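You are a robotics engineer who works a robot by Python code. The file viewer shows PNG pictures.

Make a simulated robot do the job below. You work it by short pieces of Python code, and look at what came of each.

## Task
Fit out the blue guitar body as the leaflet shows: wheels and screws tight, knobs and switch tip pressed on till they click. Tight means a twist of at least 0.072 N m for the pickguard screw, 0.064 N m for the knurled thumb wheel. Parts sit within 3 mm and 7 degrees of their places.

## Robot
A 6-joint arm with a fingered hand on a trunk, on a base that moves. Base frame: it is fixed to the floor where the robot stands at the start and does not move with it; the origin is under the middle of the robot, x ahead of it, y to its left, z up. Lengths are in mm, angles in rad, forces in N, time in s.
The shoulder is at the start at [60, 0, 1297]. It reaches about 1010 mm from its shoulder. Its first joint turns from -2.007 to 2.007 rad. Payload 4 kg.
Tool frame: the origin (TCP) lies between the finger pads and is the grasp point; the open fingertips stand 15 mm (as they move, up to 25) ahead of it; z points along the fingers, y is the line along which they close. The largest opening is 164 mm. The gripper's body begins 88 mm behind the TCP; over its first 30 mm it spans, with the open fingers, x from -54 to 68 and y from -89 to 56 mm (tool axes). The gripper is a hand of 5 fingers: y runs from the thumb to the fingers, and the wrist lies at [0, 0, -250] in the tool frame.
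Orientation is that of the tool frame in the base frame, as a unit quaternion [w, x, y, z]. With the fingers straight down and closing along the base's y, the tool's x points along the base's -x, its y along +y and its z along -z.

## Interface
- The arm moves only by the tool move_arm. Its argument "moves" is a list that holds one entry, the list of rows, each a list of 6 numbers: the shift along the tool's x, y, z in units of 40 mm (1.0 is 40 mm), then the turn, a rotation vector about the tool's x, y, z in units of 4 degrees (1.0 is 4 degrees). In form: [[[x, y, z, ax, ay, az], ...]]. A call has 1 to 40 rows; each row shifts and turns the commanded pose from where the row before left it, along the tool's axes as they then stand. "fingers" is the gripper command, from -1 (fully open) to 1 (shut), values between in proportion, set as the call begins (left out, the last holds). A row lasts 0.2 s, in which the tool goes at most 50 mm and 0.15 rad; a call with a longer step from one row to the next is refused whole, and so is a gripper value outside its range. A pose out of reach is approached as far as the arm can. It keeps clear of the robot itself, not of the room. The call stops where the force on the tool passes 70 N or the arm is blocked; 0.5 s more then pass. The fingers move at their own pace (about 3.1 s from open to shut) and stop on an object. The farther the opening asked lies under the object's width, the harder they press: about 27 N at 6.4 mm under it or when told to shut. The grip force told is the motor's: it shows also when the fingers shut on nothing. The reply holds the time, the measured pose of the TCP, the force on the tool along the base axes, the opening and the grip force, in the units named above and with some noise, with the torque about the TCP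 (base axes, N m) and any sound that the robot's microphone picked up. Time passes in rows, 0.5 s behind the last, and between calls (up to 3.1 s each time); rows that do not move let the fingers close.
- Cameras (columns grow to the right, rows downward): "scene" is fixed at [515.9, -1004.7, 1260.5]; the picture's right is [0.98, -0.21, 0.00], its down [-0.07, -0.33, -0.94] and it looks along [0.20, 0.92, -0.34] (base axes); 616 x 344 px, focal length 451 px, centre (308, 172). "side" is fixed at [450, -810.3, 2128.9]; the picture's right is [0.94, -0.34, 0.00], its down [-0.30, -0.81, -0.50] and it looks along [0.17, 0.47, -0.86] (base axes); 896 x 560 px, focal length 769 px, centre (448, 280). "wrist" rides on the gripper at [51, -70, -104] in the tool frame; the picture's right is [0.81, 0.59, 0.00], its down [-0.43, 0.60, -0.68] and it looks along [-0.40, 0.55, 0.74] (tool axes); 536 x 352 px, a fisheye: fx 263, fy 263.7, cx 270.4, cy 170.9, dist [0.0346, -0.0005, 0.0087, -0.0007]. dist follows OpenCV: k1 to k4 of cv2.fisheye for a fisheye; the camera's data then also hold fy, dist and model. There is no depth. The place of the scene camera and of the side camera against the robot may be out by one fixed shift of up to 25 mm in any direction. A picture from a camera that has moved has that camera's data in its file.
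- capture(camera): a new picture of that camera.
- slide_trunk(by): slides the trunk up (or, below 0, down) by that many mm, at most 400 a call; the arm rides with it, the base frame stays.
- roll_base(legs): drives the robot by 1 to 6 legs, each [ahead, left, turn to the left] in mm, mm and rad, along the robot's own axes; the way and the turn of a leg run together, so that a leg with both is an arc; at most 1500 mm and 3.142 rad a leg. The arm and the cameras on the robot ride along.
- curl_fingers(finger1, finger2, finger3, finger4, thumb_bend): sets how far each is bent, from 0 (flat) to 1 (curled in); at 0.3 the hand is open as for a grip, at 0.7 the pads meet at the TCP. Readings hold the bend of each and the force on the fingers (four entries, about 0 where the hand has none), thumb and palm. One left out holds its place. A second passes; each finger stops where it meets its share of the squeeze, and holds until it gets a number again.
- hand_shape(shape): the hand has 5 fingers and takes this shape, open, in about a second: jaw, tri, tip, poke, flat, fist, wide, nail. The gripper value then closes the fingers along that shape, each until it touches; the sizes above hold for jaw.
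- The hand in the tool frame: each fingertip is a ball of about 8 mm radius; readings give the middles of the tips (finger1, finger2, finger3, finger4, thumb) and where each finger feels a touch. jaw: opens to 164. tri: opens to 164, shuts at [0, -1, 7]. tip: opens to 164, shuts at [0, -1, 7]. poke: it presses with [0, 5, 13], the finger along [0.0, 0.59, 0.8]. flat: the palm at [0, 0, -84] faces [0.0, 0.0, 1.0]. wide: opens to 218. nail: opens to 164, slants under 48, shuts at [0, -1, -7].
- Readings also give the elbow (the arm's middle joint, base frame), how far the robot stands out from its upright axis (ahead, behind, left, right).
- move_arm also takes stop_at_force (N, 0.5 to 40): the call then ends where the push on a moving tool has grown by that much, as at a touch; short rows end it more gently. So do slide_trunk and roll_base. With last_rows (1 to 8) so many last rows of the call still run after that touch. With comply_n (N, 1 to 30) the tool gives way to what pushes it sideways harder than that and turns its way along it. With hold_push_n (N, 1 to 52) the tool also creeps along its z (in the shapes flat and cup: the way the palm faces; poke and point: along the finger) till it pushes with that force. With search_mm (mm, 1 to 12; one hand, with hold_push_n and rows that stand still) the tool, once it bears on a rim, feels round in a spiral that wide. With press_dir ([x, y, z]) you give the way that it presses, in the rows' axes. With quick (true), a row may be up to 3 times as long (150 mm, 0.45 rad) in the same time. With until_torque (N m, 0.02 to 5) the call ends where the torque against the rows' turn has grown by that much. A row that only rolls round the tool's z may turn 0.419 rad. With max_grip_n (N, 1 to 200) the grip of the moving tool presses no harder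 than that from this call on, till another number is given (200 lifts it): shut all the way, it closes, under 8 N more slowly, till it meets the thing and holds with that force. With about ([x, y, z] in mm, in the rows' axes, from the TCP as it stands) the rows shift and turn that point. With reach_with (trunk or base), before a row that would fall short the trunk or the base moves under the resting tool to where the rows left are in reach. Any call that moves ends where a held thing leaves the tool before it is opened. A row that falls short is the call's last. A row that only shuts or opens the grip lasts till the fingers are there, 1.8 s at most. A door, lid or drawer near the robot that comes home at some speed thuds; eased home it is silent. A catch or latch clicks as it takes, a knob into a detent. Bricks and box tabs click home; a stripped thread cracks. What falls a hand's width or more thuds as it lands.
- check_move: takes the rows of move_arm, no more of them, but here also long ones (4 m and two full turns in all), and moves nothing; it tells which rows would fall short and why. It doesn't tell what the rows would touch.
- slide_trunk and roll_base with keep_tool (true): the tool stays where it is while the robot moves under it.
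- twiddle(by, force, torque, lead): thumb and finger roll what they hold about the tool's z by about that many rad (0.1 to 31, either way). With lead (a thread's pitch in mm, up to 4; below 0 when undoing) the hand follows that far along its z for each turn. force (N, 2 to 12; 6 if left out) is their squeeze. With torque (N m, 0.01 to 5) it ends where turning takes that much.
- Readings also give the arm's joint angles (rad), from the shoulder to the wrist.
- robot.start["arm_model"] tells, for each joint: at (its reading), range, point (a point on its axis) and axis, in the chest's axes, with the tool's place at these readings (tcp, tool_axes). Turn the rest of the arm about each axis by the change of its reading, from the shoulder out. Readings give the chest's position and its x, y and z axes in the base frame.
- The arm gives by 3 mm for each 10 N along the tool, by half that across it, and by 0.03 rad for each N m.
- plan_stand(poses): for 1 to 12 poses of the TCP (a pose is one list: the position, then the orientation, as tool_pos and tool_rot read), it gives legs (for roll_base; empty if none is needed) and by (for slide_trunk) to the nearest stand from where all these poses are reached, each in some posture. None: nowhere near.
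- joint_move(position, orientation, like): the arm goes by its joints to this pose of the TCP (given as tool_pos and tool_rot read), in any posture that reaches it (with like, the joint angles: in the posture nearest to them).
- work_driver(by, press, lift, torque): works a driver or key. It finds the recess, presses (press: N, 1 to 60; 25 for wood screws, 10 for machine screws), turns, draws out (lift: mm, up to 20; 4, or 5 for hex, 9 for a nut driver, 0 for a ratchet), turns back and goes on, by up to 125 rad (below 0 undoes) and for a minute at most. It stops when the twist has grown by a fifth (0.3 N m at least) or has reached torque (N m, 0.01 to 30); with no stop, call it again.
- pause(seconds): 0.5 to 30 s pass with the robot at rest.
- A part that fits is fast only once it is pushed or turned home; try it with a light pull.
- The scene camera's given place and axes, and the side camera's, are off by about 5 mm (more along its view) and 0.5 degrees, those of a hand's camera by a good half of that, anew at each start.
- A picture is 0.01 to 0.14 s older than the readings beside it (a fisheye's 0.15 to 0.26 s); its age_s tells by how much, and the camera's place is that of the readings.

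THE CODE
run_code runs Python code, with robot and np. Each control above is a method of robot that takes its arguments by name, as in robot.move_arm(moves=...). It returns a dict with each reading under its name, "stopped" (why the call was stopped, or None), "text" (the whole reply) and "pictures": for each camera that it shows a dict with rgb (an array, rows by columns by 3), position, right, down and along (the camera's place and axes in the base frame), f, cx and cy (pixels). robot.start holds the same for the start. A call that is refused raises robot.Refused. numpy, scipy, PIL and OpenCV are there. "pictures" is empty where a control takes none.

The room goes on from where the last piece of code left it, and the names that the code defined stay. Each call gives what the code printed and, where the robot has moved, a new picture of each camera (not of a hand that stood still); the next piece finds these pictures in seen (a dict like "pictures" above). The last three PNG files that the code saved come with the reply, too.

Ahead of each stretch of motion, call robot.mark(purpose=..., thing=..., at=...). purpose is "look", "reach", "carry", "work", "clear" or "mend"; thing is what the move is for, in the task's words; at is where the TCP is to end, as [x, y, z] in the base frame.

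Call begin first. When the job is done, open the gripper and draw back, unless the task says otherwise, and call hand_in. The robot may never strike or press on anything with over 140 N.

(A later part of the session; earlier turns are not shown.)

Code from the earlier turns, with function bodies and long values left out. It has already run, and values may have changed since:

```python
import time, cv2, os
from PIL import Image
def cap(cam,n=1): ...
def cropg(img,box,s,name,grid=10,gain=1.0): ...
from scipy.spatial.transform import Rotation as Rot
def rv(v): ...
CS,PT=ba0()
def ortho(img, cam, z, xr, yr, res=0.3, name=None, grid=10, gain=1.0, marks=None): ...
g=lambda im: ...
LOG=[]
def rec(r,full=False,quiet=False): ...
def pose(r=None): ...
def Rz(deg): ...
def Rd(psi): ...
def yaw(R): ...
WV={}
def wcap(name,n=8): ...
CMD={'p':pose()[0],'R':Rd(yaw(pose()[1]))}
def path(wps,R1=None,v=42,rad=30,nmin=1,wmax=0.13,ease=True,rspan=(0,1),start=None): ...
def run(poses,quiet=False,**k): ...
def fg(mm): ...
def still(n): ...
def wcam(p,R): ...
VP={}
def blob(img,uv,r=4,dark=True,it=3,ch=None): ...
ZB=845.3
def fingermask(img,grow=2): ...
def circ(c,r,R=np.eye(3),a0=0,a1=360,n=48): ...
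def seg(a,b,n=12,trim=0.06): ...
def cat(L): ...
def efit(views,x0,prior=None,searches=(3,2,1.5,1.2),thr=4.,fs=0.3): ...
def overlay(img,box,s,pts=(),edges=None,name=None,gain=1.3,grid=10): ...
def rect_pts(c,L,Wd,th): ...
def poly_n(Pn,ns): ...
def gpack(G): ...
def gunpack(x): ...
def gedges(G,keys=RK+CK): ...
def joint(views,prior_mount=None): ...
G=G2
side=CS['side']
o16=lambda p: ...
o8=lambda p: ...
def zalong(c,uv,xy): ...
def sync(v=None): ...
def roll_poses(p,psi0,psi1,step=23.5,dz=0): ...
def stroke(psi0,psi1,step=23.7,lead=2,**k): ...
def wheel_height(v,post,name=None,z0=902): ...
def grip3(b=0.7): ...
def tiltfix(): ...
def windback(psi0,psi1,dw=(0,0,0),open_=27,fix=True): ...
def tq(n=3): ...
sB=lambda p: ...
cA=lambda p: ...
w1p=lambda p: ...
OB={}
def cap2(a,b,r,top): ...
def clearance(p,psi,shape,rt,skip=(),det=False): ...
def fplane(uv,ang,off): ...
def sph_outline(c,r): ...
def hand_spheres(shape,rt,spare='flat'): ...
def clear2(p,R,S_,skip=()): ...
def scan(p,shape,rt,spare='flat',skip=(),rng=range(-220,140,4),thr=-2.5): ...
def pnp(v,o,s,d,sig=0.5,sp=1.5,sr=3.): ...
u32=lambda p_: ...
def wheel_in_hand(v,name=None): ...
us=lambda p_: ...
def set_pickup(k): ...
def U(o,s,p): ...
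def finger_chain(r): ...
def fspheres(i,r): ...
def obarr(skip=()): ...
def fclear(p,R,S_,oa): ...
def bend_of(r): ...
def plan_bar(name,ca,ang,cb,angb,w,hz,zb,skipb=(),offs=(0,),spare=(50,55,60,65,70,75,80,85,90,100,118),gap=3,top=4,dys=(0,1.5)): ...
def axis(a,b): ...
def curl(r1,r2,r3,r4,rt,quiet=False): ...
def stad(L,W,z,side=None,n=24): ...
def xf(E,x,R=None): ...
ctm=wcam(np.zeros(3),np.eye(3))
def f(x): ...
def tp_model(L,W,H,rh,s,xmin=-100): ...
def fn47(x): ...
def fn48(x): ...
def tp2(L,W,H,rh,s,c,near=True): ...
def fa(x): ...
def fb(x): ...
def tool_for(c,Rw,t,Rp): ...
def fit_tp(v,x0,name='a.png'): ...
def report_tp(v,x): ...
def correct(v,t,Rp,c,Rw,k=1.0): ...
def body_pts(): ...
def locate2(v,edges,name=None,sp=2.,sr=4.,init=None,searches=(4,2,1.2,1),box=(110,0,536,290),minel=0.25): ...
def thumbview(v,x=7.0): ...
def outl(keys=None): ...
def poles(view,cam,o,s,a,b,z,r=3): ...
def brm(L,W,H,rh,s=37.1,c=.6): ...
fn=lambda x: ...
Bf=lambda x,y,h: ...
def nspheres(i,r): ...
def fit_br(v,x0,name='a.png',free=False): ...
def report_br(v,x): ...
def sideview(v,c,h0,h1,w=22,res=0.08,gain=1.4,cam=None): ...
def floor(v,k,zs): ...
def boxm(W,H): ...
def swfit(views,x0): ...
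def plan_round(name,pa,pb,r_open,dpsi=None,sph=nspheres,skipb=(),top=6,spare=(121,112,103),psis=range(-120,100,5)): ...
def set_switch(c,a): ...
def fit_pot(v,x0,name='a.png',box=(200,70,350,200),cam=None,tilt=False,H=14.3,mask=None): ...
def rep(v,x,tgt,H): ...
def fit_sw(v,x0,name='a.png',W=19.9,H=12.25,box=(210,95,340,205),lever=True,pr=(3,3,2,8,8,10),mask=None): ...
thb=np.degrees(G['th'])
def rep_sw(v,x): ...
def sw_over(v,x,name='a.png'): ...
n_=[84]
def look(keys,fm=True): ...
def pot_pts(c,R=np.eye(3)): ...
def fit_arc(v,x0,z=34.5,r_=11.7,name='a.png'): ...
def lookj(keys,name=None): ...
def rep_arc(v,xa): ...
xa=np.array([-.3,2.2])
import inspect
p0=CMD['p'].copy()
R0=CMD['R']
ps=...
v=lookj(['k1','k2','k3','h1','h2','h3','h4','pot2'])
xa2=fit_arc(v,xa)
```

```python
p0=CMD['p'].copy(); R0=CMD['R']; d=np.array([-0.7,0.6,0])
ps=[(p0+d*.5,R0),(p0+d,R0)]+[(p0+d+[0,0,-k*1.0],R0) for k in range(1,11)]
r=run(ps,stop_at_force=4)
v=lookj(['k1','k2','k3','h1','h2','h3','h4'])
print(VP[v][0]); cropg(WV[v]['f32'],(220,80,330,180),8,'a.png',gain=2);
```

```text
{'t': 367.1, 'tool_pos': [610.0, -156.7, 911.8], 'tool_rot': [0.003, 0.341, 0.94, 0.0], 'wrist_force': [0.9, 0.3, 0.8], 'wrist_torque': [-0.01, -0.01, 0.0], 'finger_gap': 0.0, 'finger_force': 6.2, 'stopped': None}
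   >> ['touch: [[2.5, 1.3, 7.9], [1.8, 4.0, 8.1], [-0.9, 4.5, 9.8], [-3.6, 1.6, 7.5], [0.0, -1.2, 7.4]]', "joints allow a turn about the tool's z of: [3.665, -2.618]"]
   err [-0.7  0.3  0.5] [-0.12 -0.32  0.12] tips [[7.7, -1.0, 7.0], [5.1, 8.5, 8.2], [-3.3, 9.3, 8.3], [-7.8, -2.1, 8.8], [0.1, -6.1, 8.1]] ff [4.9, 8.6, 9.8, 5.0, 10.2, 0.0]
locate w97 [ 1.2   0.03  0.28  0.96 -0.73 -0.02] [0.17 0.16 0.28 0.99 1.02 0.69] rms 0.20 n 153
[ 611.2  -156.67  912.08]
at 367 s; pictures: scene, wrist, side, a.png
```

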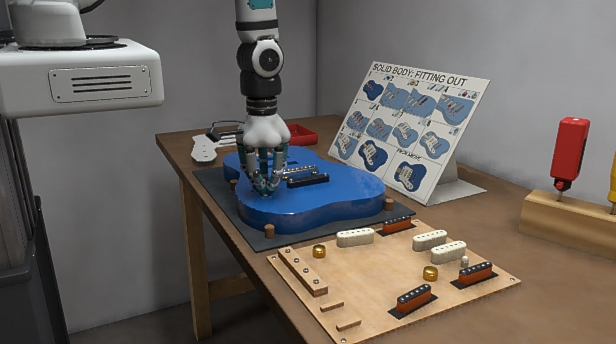

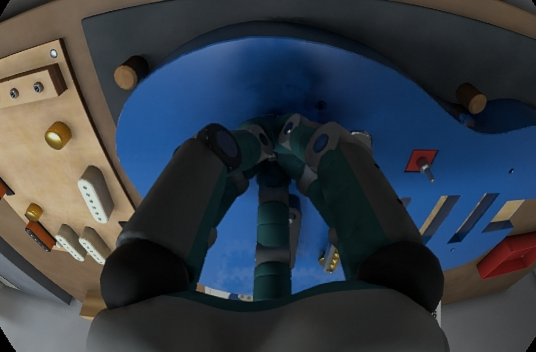

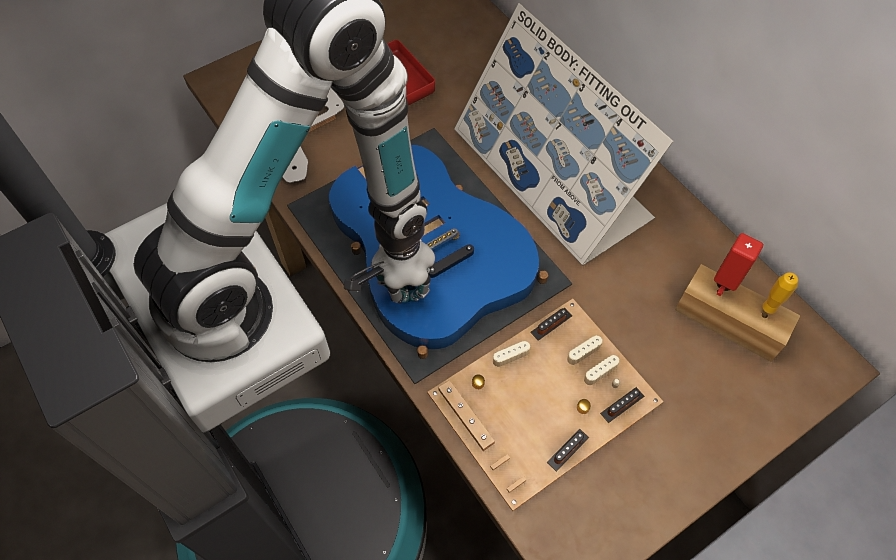

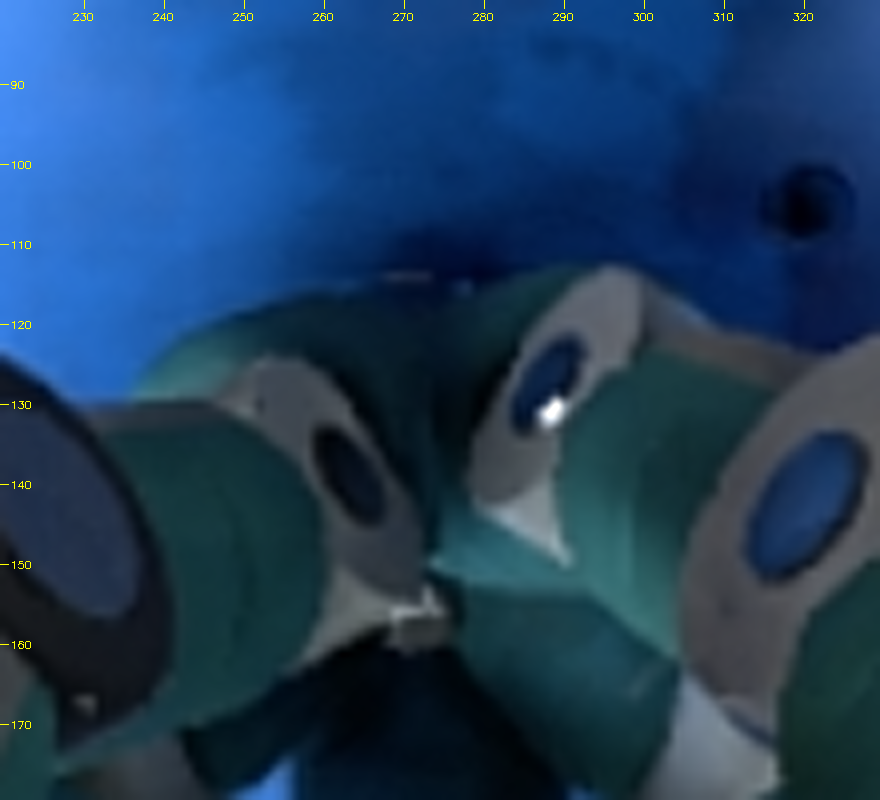

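```python
p0=CMD['p'].copy(); R0=CMD['R']
r=run([(p0+[0,0,-k*1.0],R0) for k in range(1,5)],stop_at_force=3)
robot.mark(purpose="clear",thing="second pot",at=[610,-157,950])
r=run(still(2),fingers=fg(22),max_grip_n=200)
```

```text
{'t': 368.9, 'tool_pos': [611.4, -157.5, 909.1], 'tool_rot': [0.003, 0.341, 0.94, 0.0], 'wrist_force': [0.2, -0.1, 0.0], 'wrist_torque': [0.02, 0.01, -0.01], 'finger_gap': 0.0, 'finger_force': 7.8, 'stopped': "stopped in row 4: the force on the tool changed by as much as was asked; the commanded pose now lies on the row's line, as far along as the tool got"}
   >> ['touch: [[2.8, 1.6, 8.1], [0.9, 4.3, 8.6], [-0.6, 4.8, 9.1], [-3.2, -0.1, 8.0], [-0.2, -2.0, 8.3]]', "joints allow a turn about the tool's z of: [3.665, -2.618]", "stopped in row 4: the force on the tool changed by as much as was asked; the commanded pose now lies on the row's line, as far along as the tool got"]
   err [0. 0. 0.] [-0.12 -0.32  0.12] tips [[7.7, -1.0, 7.0], [5.1, 8.5, 8.2], [-3.2, 7.6, 9.2], [-7.8, -2.1, 8.8], [0.1, -6.9, 7.0]] ff [6.0, 12.0, 11.6, 5.9, 11.6, 0.0]
{'t': 370.4, 'tool_pos': [611.7, -156.8, 909.1], 'tool_rot': [0.003, 0.341, 0.94, 0.0], 'wrist_force': [-0.2, -1.1, 0.3], 'wrist_torque': [0.0, 0.02, -0.02], 'finger_gap': 21.2, 'finger_force': 0.0, 'stopped': None}
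   >> ['mean force: [0.03, 0.07, 0.22]', "joints allow a turn about the tool's z of: [3.665, -2.618]"]
   err [0.3 0.7 0. ] [-0.12 -0.32  0.12] tips [[17.9, -6.3, 5.6], [11.0, 16.0, 7.2], [-11.7, 15.4, 7.6], [-18.2, -6.1, 6.8], [-0.3, -18.4, 6.6]] ff [0.0, 0.0, 0.0, 0.0, 0.0, 0.0]
at 370 s; pictures: scene, wrist, side
```

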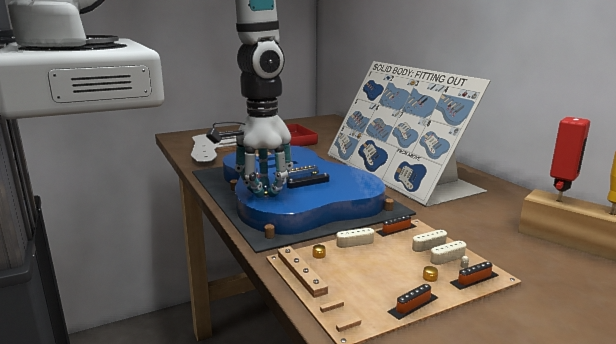

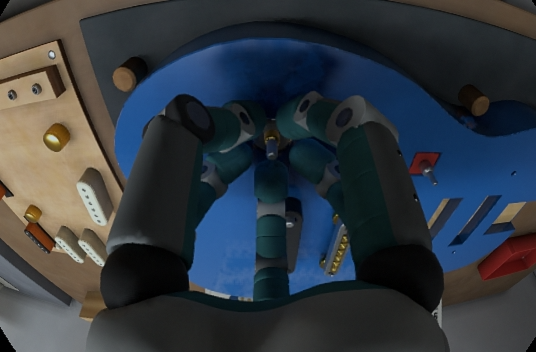

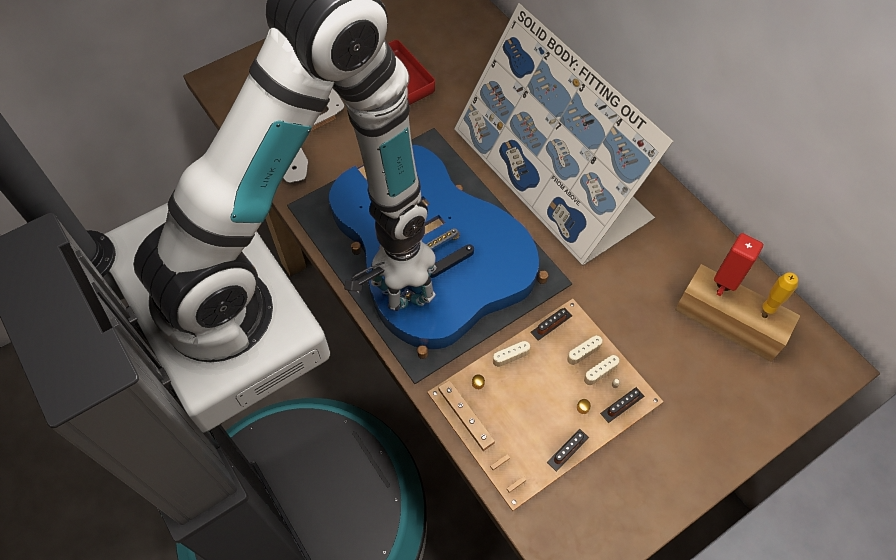

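```python
S=cap('side',16); SC=cap('scene',16)
src=np.float32([[519,3],[674,125],[584,263],[456,131]]); dst=np.float32([[0,0],[1200,0],[1200,850],[0,850]])
H=cv2.getPerspectiveTransform(src,dst); Image.fromarray(np.clip(cv2.warpPerspective(S['f32']*1.2,H,(1200,850),flags=cv2.INTER_CUBIC),0,255).astype(np.uint8)).save('a.png')
ortho(S['f32'],side,867.5,(590,970),(-570,-240),res=0.35,name='b.png',grid=20,marks=[PT[k] for k in ('pA1','pA2','pB1','pB2','pC1','pC2','c21','c22','c31','c32','tip','knobN','knobF')])
cropg(SC['f32'],(320,205,510,325),6,'c.png');
```

```text
at 370 s; pictures: a.png, b.png, c.png
```

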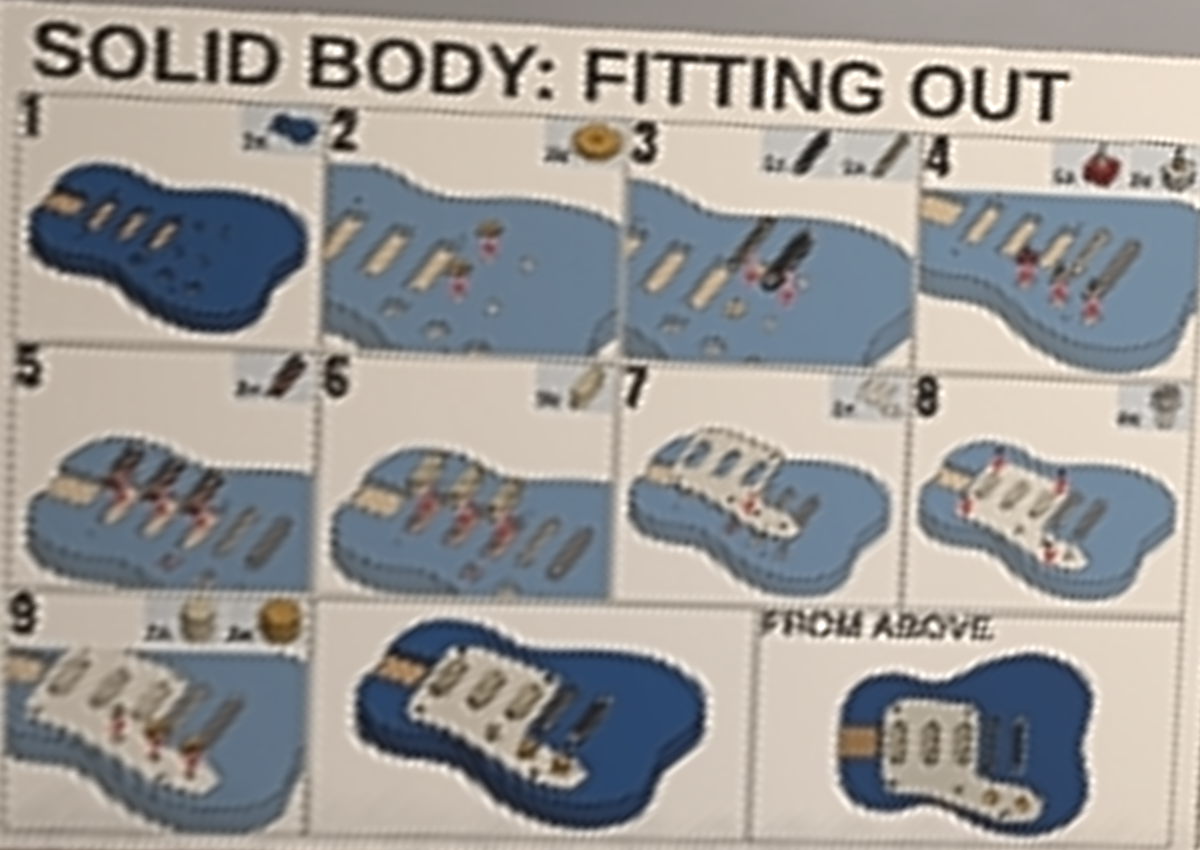

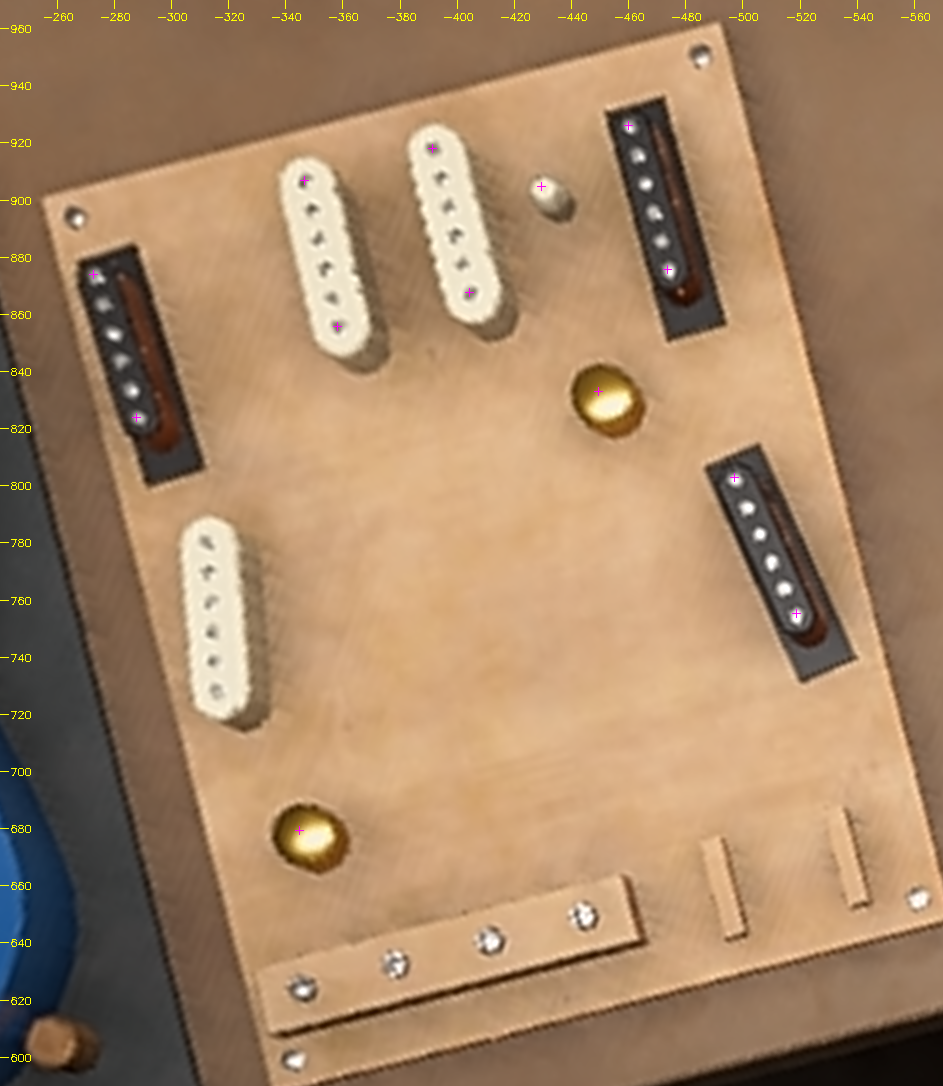

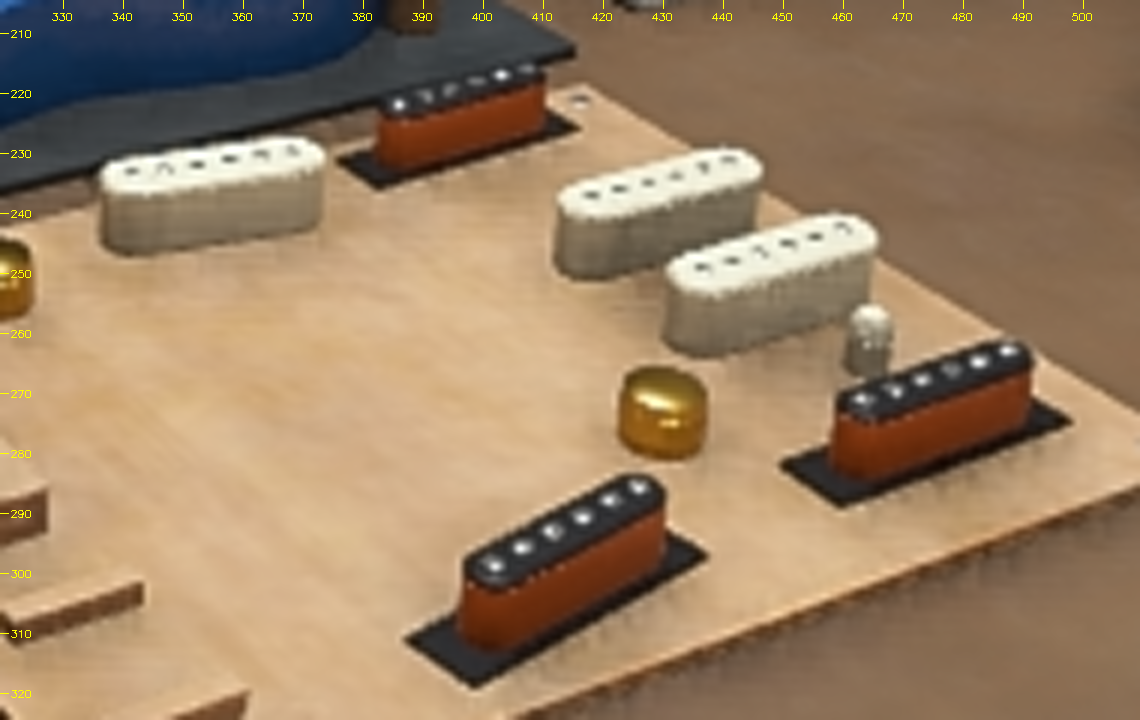

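```python
OB.pop('potF',None); print(OB['pot1p'],OB['swp'],OB['bridgep'],OB['cover1'],OB['cover2'],OB['body'],OB['tip'],OB['knobF'])
OB['pot2p']=[cap2(G['pot2'][:2],G['pot2'][:2],4,911)]
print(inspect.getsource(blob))
def remeasure(S,a,b,z,dark):
    P_=[]
    for t in np.linspace(0,1,6):
        X=np.r_[(a+(b-a)*t)[:2],z]; uv=blob(S['f32'],side.proj(X),2.5,dark=dark); P_.append(side.onz(uv,z))
    P_=np.array(P_); t=np.linspace(-1,1,6); c=P_.mean(0); e=(t[:,None]*(P_-c)).sum(0)/(t*t).sum()
    return c-e,c+e
for k in 'ABC':
    a,b=remeasure(S,PT['p%s1'%k],PT['p%s2'%k],867.15,False); print(k,a,b,a-PT['p%s1'%k],b-PT['p%s2'%k],np.linalg.norm(b-a),axis(a,b))
PT['c11']=np.array([728.2,-316,868.15]); PT['c12']=np.array([779.5,-312.8,868.15])
for k in '123':
    a,b=remeasure(S,PT['c%s1'%k],PT['c%s2'%k],868.15,True); print(k,a,b,a-PT['c%s1'%k],b-PT['c%s2'%k],np.linalg.norm(b-a),axis(a,b))
print(thb)
```

```text
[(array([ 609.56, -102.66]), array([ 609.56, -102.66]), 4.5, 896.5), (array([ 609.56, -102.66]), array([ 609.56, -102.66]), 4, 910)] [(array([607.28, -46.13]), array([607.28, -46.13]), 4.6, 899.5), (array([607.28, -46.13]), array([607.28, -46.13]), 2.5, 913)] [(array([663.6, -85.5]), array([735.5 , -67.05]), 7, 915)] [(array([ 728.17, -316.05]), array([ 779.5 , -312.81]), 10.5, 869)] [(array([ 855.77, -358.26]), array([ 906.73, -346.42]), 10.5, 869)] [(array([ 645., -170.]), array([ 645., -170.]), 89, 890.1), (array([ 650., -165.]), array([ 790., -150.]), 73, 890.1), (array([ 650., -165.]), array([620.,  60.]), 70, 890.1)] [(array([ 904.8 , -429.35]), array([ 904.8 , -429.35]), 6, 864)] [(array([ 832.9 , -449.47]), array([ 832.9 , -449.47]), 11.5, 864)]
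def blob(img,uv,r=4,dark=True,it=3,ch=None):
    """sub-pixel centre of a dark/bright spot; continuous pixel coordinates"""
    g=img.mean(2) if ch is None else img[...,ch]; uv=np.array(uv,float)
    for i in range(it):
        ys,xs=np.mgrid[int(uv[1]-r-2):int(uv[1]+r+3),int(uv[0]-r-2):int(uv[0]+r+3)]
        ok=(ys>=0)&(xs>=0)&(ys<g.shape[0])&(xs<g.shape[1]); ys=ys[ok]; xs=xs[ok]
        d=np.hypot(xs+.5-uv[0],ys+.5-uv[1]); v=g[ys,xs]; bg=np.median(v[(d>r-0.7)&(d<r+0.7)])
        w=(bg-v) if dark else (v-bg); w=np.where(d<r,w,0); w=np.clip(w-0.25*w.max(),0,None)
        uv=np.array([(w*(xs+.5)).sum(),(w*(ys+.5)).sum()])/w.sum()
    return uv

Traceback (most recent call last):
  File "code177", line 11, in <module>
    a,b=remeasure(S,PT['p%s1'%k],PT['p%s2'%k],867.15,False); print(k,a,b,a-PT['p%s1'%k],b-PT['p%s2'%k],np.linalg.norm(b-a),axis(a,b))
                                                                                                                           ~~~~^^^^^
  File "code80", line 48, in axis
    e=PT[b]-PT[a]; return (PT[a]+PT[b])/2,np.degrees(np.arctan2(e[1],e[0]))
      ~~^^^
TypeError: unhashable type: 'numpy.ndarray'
at 370 s; pictures: none, as the robot has not moved
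```

```python
for k in 'ABC':
    a,b=remeasure(S,PT['p%s1'%k],PT['p%s2'%k],867.15,False); print(k,a,b,a-PT['p%s1'%k],b-PT['p%s2'%k],np.linalg.norm(b-a),axis('p%s1'%k,'p%s2'%k))
PT['c11']=np.array([728.2,-316,868.15]); PT['c12']=np.array([779.5,-312.8,868.15])
for k in '123':
    a,b=remeasure(S,PT['c%s1'%k],PT['c%s2'%k],868.15,True); print(k,a,b,a-PT['c%s1'%k],b-PT['c%s2'%k],np.linalg.norm(b-a),axis('c%s1'%k,'c%s2'%k))
print(thb)
for k in 'ABC':
  for kk in ('k1','k2','k3'):
    c,ang=axis('p%s1'%k,'p%s2'%k); print(k,kk)
    plan_bar('pick'+k,c,ang,G[kk],thb,14,17.5,881,top=4,dys=(1.5,),spare=(100,110,118))
```

```text
A [ 754.35 -518.76  867.15] [ 801.97 -497.27  867.15] [-0.97 -0.14  0.  ] [-0.94 -0.12  0.  ] 52.23923626063117 (array([ 779.12, -507.88,  867.15]), np.float64(24.284683958515206))
B [ 875.41 -474.41  867.15] [ 925.54 -460.52  867.15] [-0.22 -0.79 -0.01] [-0.71 -0.43 -0.  ] 52.014917412752396 (array([ 900.94, -466.86,  867.16]), np.float64(14.9549638328502))
C [ 823.57 -288.78  867.15] [ 873.13 -273.52  867.15] [-0.34 -1.03 -0.  ] [-0.84 -0.82 -0.  ] 51.851493167689846 (array([ 848.94, -280.22,  867.15]), np.float64(16.73206558468152))
1 [ 727.97 -315.63  868.15] [ 779.88 -312.51  868.15] [-0.23  0.37  0.  ] [0.38 0.29 0.  ] 52.00775300552071 (array([ 753.85, -314.4 ,  868.15]), np.float64(3.569381003731347))
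2 [ 855.34 -358.68  868.15] [ 906.55 -346.91  868.15] [-0.43 -0.42 -0.01] [-0.18 -0.49 -0.  ] 52.543806834269446 (array([ 881.25, -352.34,  868.16]), np.float64(13.075656000902107))
3 [ 867.13 -404.82  868.15] [ 917.81 -391.8   868.15] [-0.33 -0.6  -0.02] [-0.1  -0.53 -0.  ] 52.32589494516903 (array([ 892.69, -397.75,  868.16]), np.float64(14.402138082839242))
14.421337714978003
A k1
(24.9, 'psi 24.3->14.4 off 0 dy 1.5', (28.6, 'knobF'), (77.5, 'swp'), [((24.9, 'rails'), 118), ((45.7, 'post2'), 118)])
(24.9, 'psi 24.3->194.4 off 0 dy 1.5', (28.6, 'knobF'), (86.9, 'swp'), [((24.9, 'rails'), 118), ((73.5, 'pickA'), 118)])
(16.9, 'psi 204.3->194.4 off 0 dy 1.5', (36.2, 'knobF'), (86.9, 'swp'), [((21.2, 'pickB'), 118), ((16.9, 'strip'), 118)])
(16.9, 'psi 204.3->374.4 off 0 dy 1.5', (36.2, 'knobF'), (77.5, 'swp'), [((21.2, 'pickB'), 118), ((16.9, 'strip'), 118)])
A k2
(24.9, 'psi 24.3->194.4 off 0 dy 1.5', (28.6, 'knobF'), (43.3, 'bridgep'), [((24.9, 'rails'), 118), ((73.5, 'pickA'), 118)])
(16.9, 'psi 204.3->194.4 off 0 dy 1.5', (36.2, 'knobF'), (43.3, 'bridgep'), [((21.2, 'pickB'), 118), ((16.9, 'strip'), 118)])
(9.2, 'psi 24.3->14.4 off 0 dy 1.5', (28.6, 'knobF'), (49.3, 'swp'), [((24.9, 'rails'), 118), ((9.2, 'bridgep'), 118)])
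(9.2, 'psi 204.3->374.4 off 0 dy 1.5', (36.2, 'knobF'), (49.3, 'swp'), [((21.2, 'pickB'), 118), ((9.2, 'bridgep'), 118)])
A k3
(7.3, 'psi 24.3->14.4 off 0 dy 1.5', (28.6, 'knobF'), (7.3, 'bridgep'), [((24.9, 'rails'), 118), ((8.7, 'tailp'), 118)])
(7.3, 'psi 204.3->374.4 off 0 dy 1.5', (36.2, 'knobF'), (7.3, 'bridgep'), [((21.2, 'pickB'), 118), ((8.7, 'tailp'), 118)])
(-2.8, 'psi 24.3->194.4 off 0 dy 1.5', (28.6, 'knobF'), (-2.8, 'bridgep'), [((24.9, 'rails'), 118), ((73.5, 'pickA'), 118)])
(-2.8, 'psi 204.3->194.4 off 0 dy 1.5', (36.2, 'knobF'), (-2.8, 'bridgep'), [((21.2, 'pickB'), 118), ((16.9, 'strip'), 118)])
B k1
(3.8, 'psi 195.0->194.4 off 0 dy 1.5', (3.8, 'tip'), (86.9, 'swp'), [((63.7, 'pickB'), 118), ((32.8, 'cover3'), 118)])
(3.8, 'psi 195.0->374.4 off 0 dy 1.5', (3.8, 'tip'), (77.5, 'swp'), [((63.7, 'pickB'), 118), ((32.8, 'cover3'), 118)])
(0.7, 'psi 15.0->14.4 off 0 dy 1.5', (0.7, 'tip'), (77.5, 'swp'), [((28.2, 'knobF'), 118), ((45.7, 'post2'), 118)])
(0.7, 'psi 15.0->194.4 off 0 dy 1.5', (0.7, 'tip'), (86.9, 'swp'), [((28.2, 'knobF'), 118), ((73.1, 'pickB'), 118)])
B k2
(3.8, 'psi 195.0->194.4 off 0 dy 1.5', (3.8, 'tip'), (43.3, 'bridgep'), [((63.7, 'pickB'), 118), ((32.8, 'cover3'), 118)])
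(3.8, 'psi 195.0->374.4 off 0 dy 1.5', (3.8, 'tip'), (49.3, 'swp'), [((63.7, 'pickB'), 118), ((9.2, 'bridgep'), 118)])
(0.7, 'psi 15.0->14.4 off 0 dy 1.5', (0.7, 'tip'), (49.3, 'swp'), [((28.2, 'knobF'), 118), ((9.2, 'bridgep'), 118)])
(0.7, 'psi 15.0->194.4 off 0 dy 1.5', (0.7, 'tip'), (43.3, 'bridgep'), [((28.2, 'knobF'), 118), ((73.1, 'pickB'), 118)])
B k3
(3.8, 'psi 195.0->374.4 off 0 dy 1.5', (3.8, 'tip'), (7.3, 'bridgep'), [((30.7, 'swp'), 118), ((8.7, 'tailp'), 118)])
(0.7, 'psi 15.0->14.4 off 0 dy 1.5', (0.7, 'tip'), (7.3, 'bridgep'), [((28.2, 'knobF'), 118), ((8.7, 'tailp'), 118)])
(-2.8, 'psi 15.0->194.4 off 0 dy 1.5', (0.7, 'tip'), (-2.8, 'bridgep'), [((28.2, 'knobF'), 118), ((73.1, 'pickB'), 118)])
(-2.8, 'psi 195.0->194.4 off 0 dy 1.5', (3.8, 'tip'), (-2.8, 'bridgep'), [((42.2, 'bridgep'), 118), ((32.8, 'cover3'), 118)])
C k1
(14.4, 'psi 16.7->14.4 off 0 dy 1.5', (17.7, 'body'), (77.5, 'swp'), [((29.4, 'body'), 118), ((14.4, 'cover2'), 118)])
(14.4, 'psi 16.7->194.4 off 0 dy 1.5', (17.7, 'body'), (86.9, 'swp'), [((29.4, 'body'), 118), ((14.4, 'cover2'), 118)])
(-18.7, 'psi 196.7->194.4 off 0 dy 1.5', (24.6, 'cover1'), (86.9, 'swp'), [((56.8, 'cover2'), 118), ((-18.7, 'body'), 118)])
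(-18.7, 'psi 196.7->374.4 off 0 dy 1.5', (24.6, 'cover1'), (77.5, 'swp'), [((56.8, 'cover2'), 118), ((-18.7, 'body'), 118)])
C k2
(14.4, 'psi 16.7->194.4 off 0 dy 1.5', (17.7, 'body'), (43.3, 'bridgep'), [((29.4, 'body'), 118), ((14.4, 'cover2'), 118)])
(9.2, 'psi 16.7->14.4 off 0 dy 1.5', (17.7, 'body'), (49.3, 'swp'), [((29.4, 'body'), 118), ((9.2, 'bridgep'), 118)])
(-18.7, 'psi 196.7->194.4 off 0 dy 1.5', (24.6, 'cover1'), (43.3, 'bridgep'), [((56.8, 'cover2'), 118), ((-18.7, 'body'), 118)])
(-18.7, 'psi 196.7->374.4 off 0 dy 1.5', (24.6, 'cover1'), (49.3, 'swp'), [((56.8, 'cover2'), 118), ((-18.7, 'body'), 118)])
C k3
(7.3, 'psi 16.7->14.4 off 0 dy 1.5', (17.7, 'body'), (7.3, 'bridgep'), [((29.4, 'body'), 118), ((8.7, 'tailp'), 118)])
(-2.8, 'psi 16.7->194.4 off 0 dy 1.5', (17.7, 'body'), (-2.8, 'bridgep'), [((29.4, 'body'), 118), ((14.4, 'cover2'), 118)])
(-18.7, 'psi 196.7->194.4 off 0 dy 1.5', (24.6, 'cover1'), (-2.8, 'bridgep'), [((42.2, 'bridgep'), 118), ((-18.7, 'body'), 118)])
(-18.7, 'psi 196.7->374.4 off 0 dy 1.5', (24.6, 'cover1'), (7.3, 'bridgep'), [((30.7, 'swp'), 118), ((-18.7, 'body'), 118)])
at 370 s; pictures: none, as the robot has not moved
```

```python
r=run(path([CMD['p']+[0,0,46]],v=20),quiet=True)
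rec(robot.hand_shape(shape='tip'),quiet=True)
def barpose(c,ang,z,off=0,dy=1.5,flip=0):
    R=Rd(ang+flip); return np.r_[c[:2],z]+Rz(ang)@[off,0,0]+R@[0,dy,0],R
c,ang=axis('pC1','pC2'); pg,Rg=barpose(c,ang,ZB+17+7); print(pg,Rg@[0,1,0])
robot.mark(purpose="reach",thing="pickup (C)",at=pg.tolist())
ps=path([np.r_[pg[:2],952],pg+[0,0,27]],Rg,v=25,rad=40,rspan=(0,.8)); print(len(ps))
r=run(ps+[ps[-1]],fingers=fg(28),max_grip_n=200)
n_[0]+=1; v='w%d'%n_[0]; wcap(v,12); cropg(WV[v]['f32'],(170,50,370,200),6,'a.png',gain=1.5);
```

```text
[ 849.53 -278.84  869.3 ] [0.4  0.92 0.  ]
15
{'t': 376.8, 'tool_pos': [847.8, -278.6, 896.7], 'tool_rot': [0.002, 0.203, 0.979, -0.002], 'wrist_force': [-0.5, 0.7, -0.4], 'wrist_torque': [0.01, -0.02, -0.01], 'finger_gap': 28.4, 'finger_force': 0.1, 'stopped': None}
   >> ["joints allow a turn about the tool's z of: [4.189, -1.745]"]
   err [-1.73  0.24  0.4 ] [-0.27 -0.18 -0.16] tips [[112.6, -37.0, -10.4], [12.2, 17.8, 6.0], [-12.5, 17.5, 5.2], [-109.4, -34.7, -7.8], [0.0, -21.7, 7.0]] ff [0.1, 0.0, 0.1, 0.1, 0.1, 0.0]
at 377 s; pictures: scene, wrist, side, a.png
```

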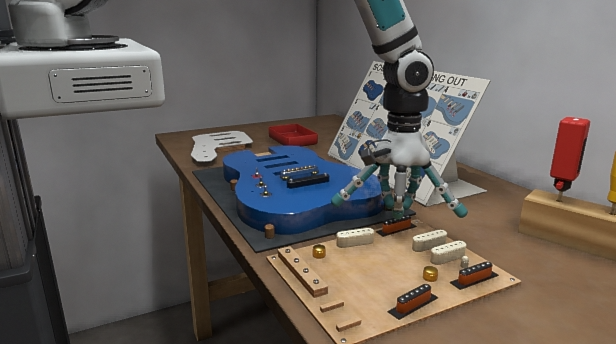

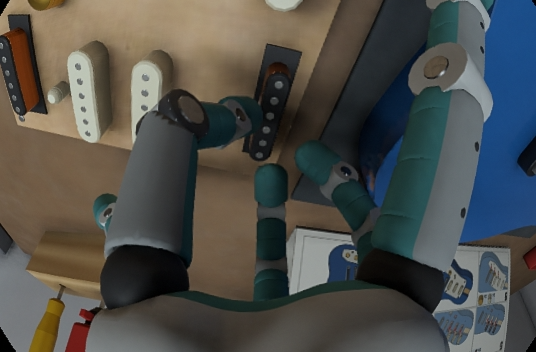

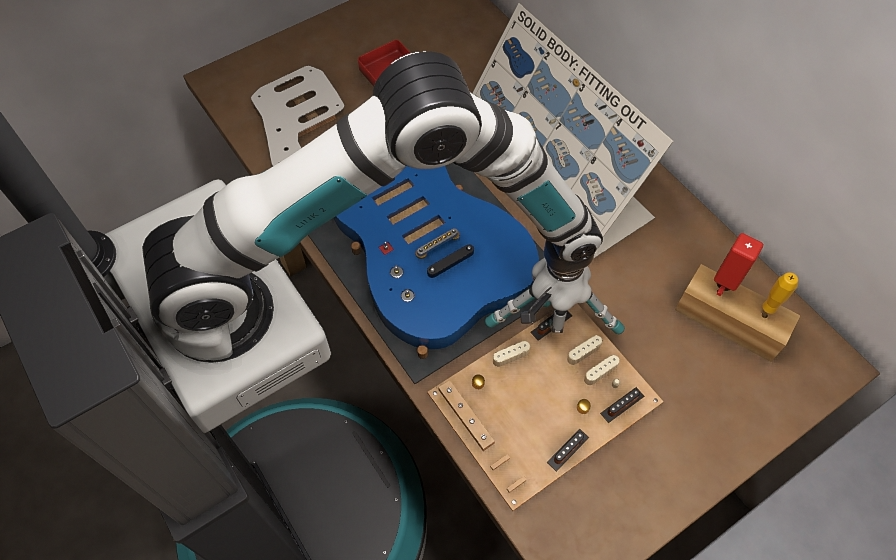

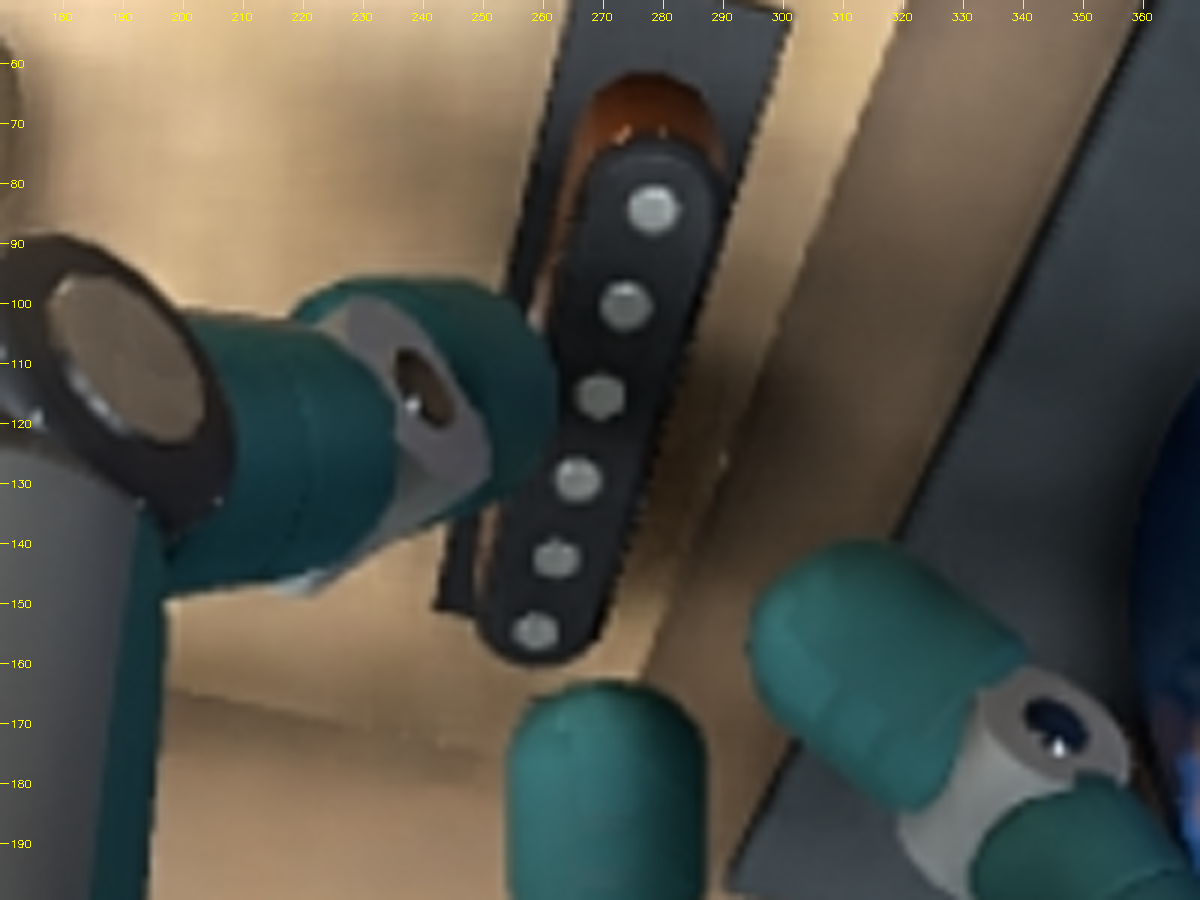

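```python
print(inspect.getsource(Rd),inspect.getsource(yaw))
R0=np.diag([-1.,1,-1]); _R0=R0.copy()
def Rd(psi): return Rz(psi)@_R0
print(Rd(16.7)@[0,1,0],yaw(CMD['R']))
for k,kk in (('C','k3'),('A','k2'),('B','k1'),('A','k3'),('B','k2'),('C','k2'),('C','k1')):
    c,ang=axis('p%s1'%k,'p%s2'%k); print(k,kk)
    plan_bar('pick'+k,c,ang,G[kk],thb,14,17,883,top=3,dys=(1.5,),spare=(110,118))
# pickup model
def pickm(d,ends=True):
    L,Wd,t,l2,w2,h=d
    E=[poly_n(rect_pts([0,0,t],L,Wd,0),(24,8))]
    E+=stad(l2,w2,h); hh=l2/2-w2/2
    E+=[circ([hh,0,h],w2/2,a0=-90,a1=90,n=10),circ([-hh,0,h],w2/2,a0=90,a1=270,n=10)]
    return E
cam=wcam(*WV[v]['pose']); img=WV[v]['f32']
uvs=[blob(img,U((170,50),6,p),5,dark=False) for p in ((652,208),(626,304),(601,396),(578,480),(556,558),(535,631))]
P6=np.array([cam.onz(u,867.15) for u in uvs]); print(P6,np.linalg.norm(np.diff(P6,axis=0),axis=1))
```

```text
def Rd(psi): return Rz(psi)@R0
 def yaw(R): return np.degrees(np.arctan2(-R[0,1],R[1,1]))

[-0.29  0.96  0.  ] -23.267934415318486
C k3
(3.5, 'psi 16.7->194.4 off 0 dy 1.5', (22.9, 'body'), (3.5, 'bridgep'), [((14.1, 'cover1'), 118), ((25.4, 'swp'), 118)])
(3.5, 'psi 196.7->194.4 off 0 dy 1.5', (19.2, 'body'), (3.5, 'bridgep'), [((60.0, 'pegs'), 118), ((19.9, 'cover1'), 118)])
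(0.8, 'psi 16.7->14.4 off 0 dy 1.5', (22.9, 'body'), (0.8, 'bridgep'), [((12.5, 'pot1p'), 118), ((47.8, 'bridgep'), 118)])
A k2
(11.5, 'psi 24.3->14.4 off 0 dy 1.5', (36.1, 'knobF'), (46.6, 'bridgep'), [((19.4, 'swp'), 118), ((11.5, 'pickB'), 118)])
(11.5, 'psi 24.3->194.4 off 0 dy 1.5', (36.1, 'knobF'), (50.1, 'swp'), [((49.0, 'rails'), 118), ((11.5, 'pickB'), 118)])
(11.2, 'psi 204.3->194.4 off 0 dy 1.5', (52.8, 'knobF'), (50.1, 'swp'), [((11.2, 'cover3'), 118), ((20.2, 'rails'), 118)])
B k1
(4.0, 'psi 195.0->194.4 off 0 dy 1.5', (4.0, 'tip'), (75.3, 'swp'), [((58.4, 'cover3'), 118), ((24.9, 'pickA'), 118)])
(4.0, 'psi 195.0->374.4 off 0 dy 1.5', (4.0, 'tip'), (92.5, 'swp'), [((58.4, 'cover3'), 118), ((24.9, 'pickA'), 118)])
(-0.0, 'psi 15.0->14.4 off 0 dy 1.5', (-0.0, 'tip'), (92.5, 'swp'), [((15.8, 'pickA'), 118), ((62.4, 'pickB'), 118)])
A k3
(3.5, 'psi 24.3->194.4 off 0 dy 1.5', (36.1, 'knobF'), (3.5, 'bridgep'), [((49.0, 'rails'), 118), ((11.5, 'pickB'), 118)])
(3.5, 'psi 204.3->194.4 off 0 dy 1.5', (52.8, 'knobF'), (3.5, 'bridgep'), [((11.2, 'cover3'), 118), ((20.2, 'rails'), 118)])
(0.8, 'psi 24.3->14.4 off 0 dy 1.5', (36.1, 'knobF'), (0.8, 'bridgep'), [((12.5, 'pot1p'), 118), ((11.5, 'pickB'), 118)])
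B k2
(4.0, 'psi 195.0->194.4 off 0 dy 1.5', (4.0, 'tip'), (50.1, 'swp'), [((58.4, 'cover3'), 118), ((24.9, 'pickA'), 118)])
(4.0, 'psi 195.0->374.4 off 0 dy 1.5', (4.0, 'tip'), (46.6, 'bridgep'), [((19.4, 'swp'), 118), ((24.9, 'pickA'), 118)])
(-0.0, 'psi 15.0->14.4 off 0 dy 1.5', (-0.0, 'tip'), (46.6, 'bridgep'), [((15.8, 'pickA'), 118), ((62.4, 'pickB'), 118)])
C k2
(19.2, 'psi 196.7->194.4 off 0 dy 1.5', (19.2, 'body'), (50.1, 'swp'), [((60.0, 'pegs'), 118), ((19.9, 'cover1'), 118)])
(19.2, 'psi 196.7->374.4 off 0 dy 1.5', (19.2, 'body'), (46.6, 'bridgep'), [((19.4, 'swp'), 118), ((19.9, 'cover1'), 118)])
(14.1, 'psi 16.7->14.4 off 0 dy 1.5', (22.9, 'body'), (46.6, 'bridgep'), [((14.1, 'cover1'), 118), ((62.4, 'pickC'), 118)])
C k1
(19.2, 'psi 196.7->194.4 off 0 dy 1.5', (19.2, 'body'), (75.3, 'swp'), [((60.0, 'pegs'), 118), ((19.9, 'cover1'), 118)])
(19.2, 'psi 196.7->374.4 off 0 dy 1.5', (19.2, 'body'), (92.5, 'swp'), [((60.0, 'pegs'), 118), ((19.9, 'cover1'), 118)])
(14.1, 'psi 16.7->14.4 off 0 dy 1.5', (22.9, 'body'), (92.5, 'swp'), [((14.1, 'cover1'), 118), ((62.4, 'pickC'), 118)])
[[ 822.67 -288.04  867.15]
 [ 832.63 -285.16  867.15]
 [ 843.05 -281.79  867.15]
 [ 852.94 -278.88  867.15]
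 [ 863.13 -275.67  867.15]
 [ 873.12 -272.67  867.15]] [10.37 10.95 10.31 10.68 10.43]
at 377 s; pictures: none, as the robot has not moved
```

```python
ob=obarr(('body','pickC'))
for psi in (14.4,194.4):
  for z in (907,909,911,913,915):
    R_=Rd(psi); p_=np.r_[G['k3'][:2],z]+R_@[0,1.5,0]
    print(psi,z,[min(fclear(p_,R_,fspheres(i,r_),ob)[0] for i in (4,1,2)) for r_ in (16,18,20,22,24,26)])
c,ang=axis('pC1','pC2')
def pm(x):
    E=cat(pickm(x[3:9])); R_=Rz(x[2]); return cam,E[0]@R_.T+[x[0],x[1],ZB],E[1]@R_.T
x0=np.r_[847.9,-280.4,17,84,22,2,65,13,21]
x,sd,D,rms=efit([(np.clip(img*1.5,0,300),fingermask(img),pm)],x0,prior=lambda x:(x-x0)/np.array([2,2,2,2,2,.5,3,3,2]),searches=(3,2,1.2,1),thr=4)
print(x,sd,rms); overlay(img,(220,30,330,180),7,[cam.proj(pm(x)[1])],D[0],name='a.png',gain=1.6);
```

```text
14.4 907 [3.4, 1.9, 0.5, -0.9, -2.2, -3.4]
14.4 909 [4.2, 2.9, 1.5, 0.3, -1.1, -2.5]
14.4 911 [5.3, 4.0, 2.8, 1.3, 0.0, -1.3]
14.4 913 [6.5, 5.2, 3.8, 2.6, 1.1, -0.4]
14.4 915 [7.7, 6.4, 5.0, 3.6, 2.2, 0.7]
194.4 907 [6.2, 5.0, 3.8, 2.6, 1.4, 0.2]
194.4 909 [6.9, 5.7, 4.6, 3.4, 2.4, 1.2]
194.4 911 [7.8, 6.7, 5.6, 4.4, 3.2, 2.0]
194.4 913 [8.9, 7.7, 6.5, 5.4, 4.2, 2.9]
194.4 915 [9.8, 8.7, 7.5, 6.3, 5.1, 3.9]
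[ 846.77 -280.83   16.99   83.03   22.23    1.87   65.02   14.72   22.27] [0.24 0.13 0.07 0.31 0.1  0.48 0.27 0.09 0.45] 0.24145542717281507
at 377 s; pictures: a.png
```

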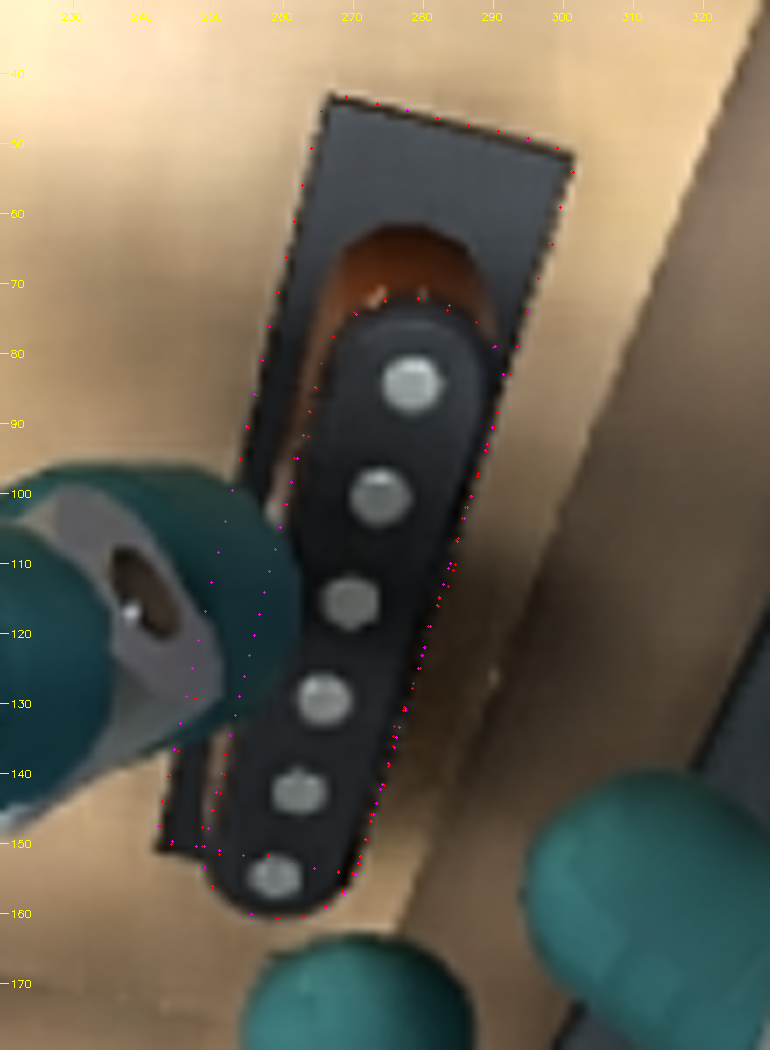

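```python
PD=np.array([83,22,2,65,14.7,22.2])
pg,Rg=barpose([846.8,-280.8],17.0,871.0)
ps=path([np.r_[pg[:2]+[.5,0],888]],Rg,v=10,wmax=0.12,ease=False)
ps+=path([pg+[0,0,0]],Rg,v=7,start=ps[-1],ease=True)
r=run(ps+[ps[-1]])
def poles_uv(v,x,cam): 
    P_=np.array([[t,0,PD[5]] for t in np.linspace(-26,26,6)]); return cam.proj(xf((P_,P_),x)[0])
def pick_edges(cam_local):
    L,Wd,t,l2,w2,h=PD; hh=l2/2-w2/2; cy,cx=np.sign(cam_local[1]),np.sign(cam_local[0])
    E=[seg([-L/2,cy*Wd/2,0],[L/2,cy*Wd/2,0],30,.02),seg([cx*L/2,-Wd/2,0],[cx*L/2,Wd/2,0],10,.08),
       seg([cx*L/2,-cy*Wd/2,t],[cx*(L/2-12),-cy*Wd/2,t],5,.1),seg([-cx*L/2,cy*Wd/2,t],[-cx*L/2,cy*(Wd/2-6),t],3,.1)]
    E+=[seg([-hh,-cy*w2/2,h],[hh,-cy*w2/2,h],20,0)]
    E+=[circ([t_,0,h],2.4,n=10) for t_ in np.linspace(-26,26,6)]
    return cat(E)
FL=np.diag([-1.,1,-1])
def tool_part(x): return np.array(x[:3]),rv(np.array(x[3:6])/100)@FL
def fit_part(v,x0,edges,name='a.png',sd0=(2,2,2,6,3,3),box=(190,70,350,200),s=7,searches=(4,2.5,1.5,1.1),extra=None,thr=4,gain=1.6):
    img=WV[v]['f32']; m=fingermask(img)
    if extra is not None: m=m|extra
    x0=np.array(x0,float); t,Rp=tool_part(x0); M_=edges(Rp.T@(ctm.c-t))
    def fn(x):
        t,Rp=tool_part(x); return ctm,M_[0]@Rp.T+t,M_[1]@Rp.T
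    x,sd,D,rms=efit([(np.clip(img*1.5,0,300),m,fn)],x0,prior=lambda x:(x-x0)/np.array(sd0),searches=searches,thr=thr)
    print('part',x,sd,'rms %.2f n %d'%(rms,D[0][1].sum()))
    if name: overlay(img,box,s,[ctm.proj(fn(x)[1])],D[0],name=name,gain=gain)
    return x
def to_tool(c,ang,pr=None):
    p,R=pr or pose(); t=R.T@(np.array(c,float)-p); Rp=R.T@Rz(ang)
    return np.r_[t,100*Rot.from_matrix(Rp@FL.T).as_rotvec()]
def neww():
    n_[0]+=1; v='w%d'%n_[0]; wcap(v,12); return v
v=neww(); x0=to_tool([846.8,-280.8,ZB],17); print(x0); xp=fit_part(v,x0,pick_edges)
```

```text
{'t': 379.4, 'tool_pos': [847.4, -279.8, 871.3], 'tool_rot': [0.002, -0.148, 0.989, -0.003], 'wrist_force': [0.3, 0.4, 1.1], 'wrist_torque': [0.02, 0.0, 0.0], 'finger_gap': 28.4, 'finger_force': 0.0, 'stopped': None}
   >> ["joints allow a turn about the tool's z of: [4.887, -1.047]"]
   err [ 1.04 -0.43  0.3 ] [-0.31 -0.28  0.02] tips [[112.6, -37.0, -10.4], [12.2, 17.8, 6.0], [-12.7, 18.2, 5.9], [-109.4, -34.7, -7.8], [0.0, -21.7, 7.0]] ff [0.0, 0.0, 0.0, 0.0, 0.0, 0.0]
[ 0.95 -0.61 26.   -0.65  0.31  0.04]
part [ 0.32 -1.67 23.73 -2.13  1.25 -0.54] [0.07 0.1  0.14 0.4  0.29 0.24] rms 0.25 n 99
at 379 s; pictures: scene, wrist, side, a.png
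```

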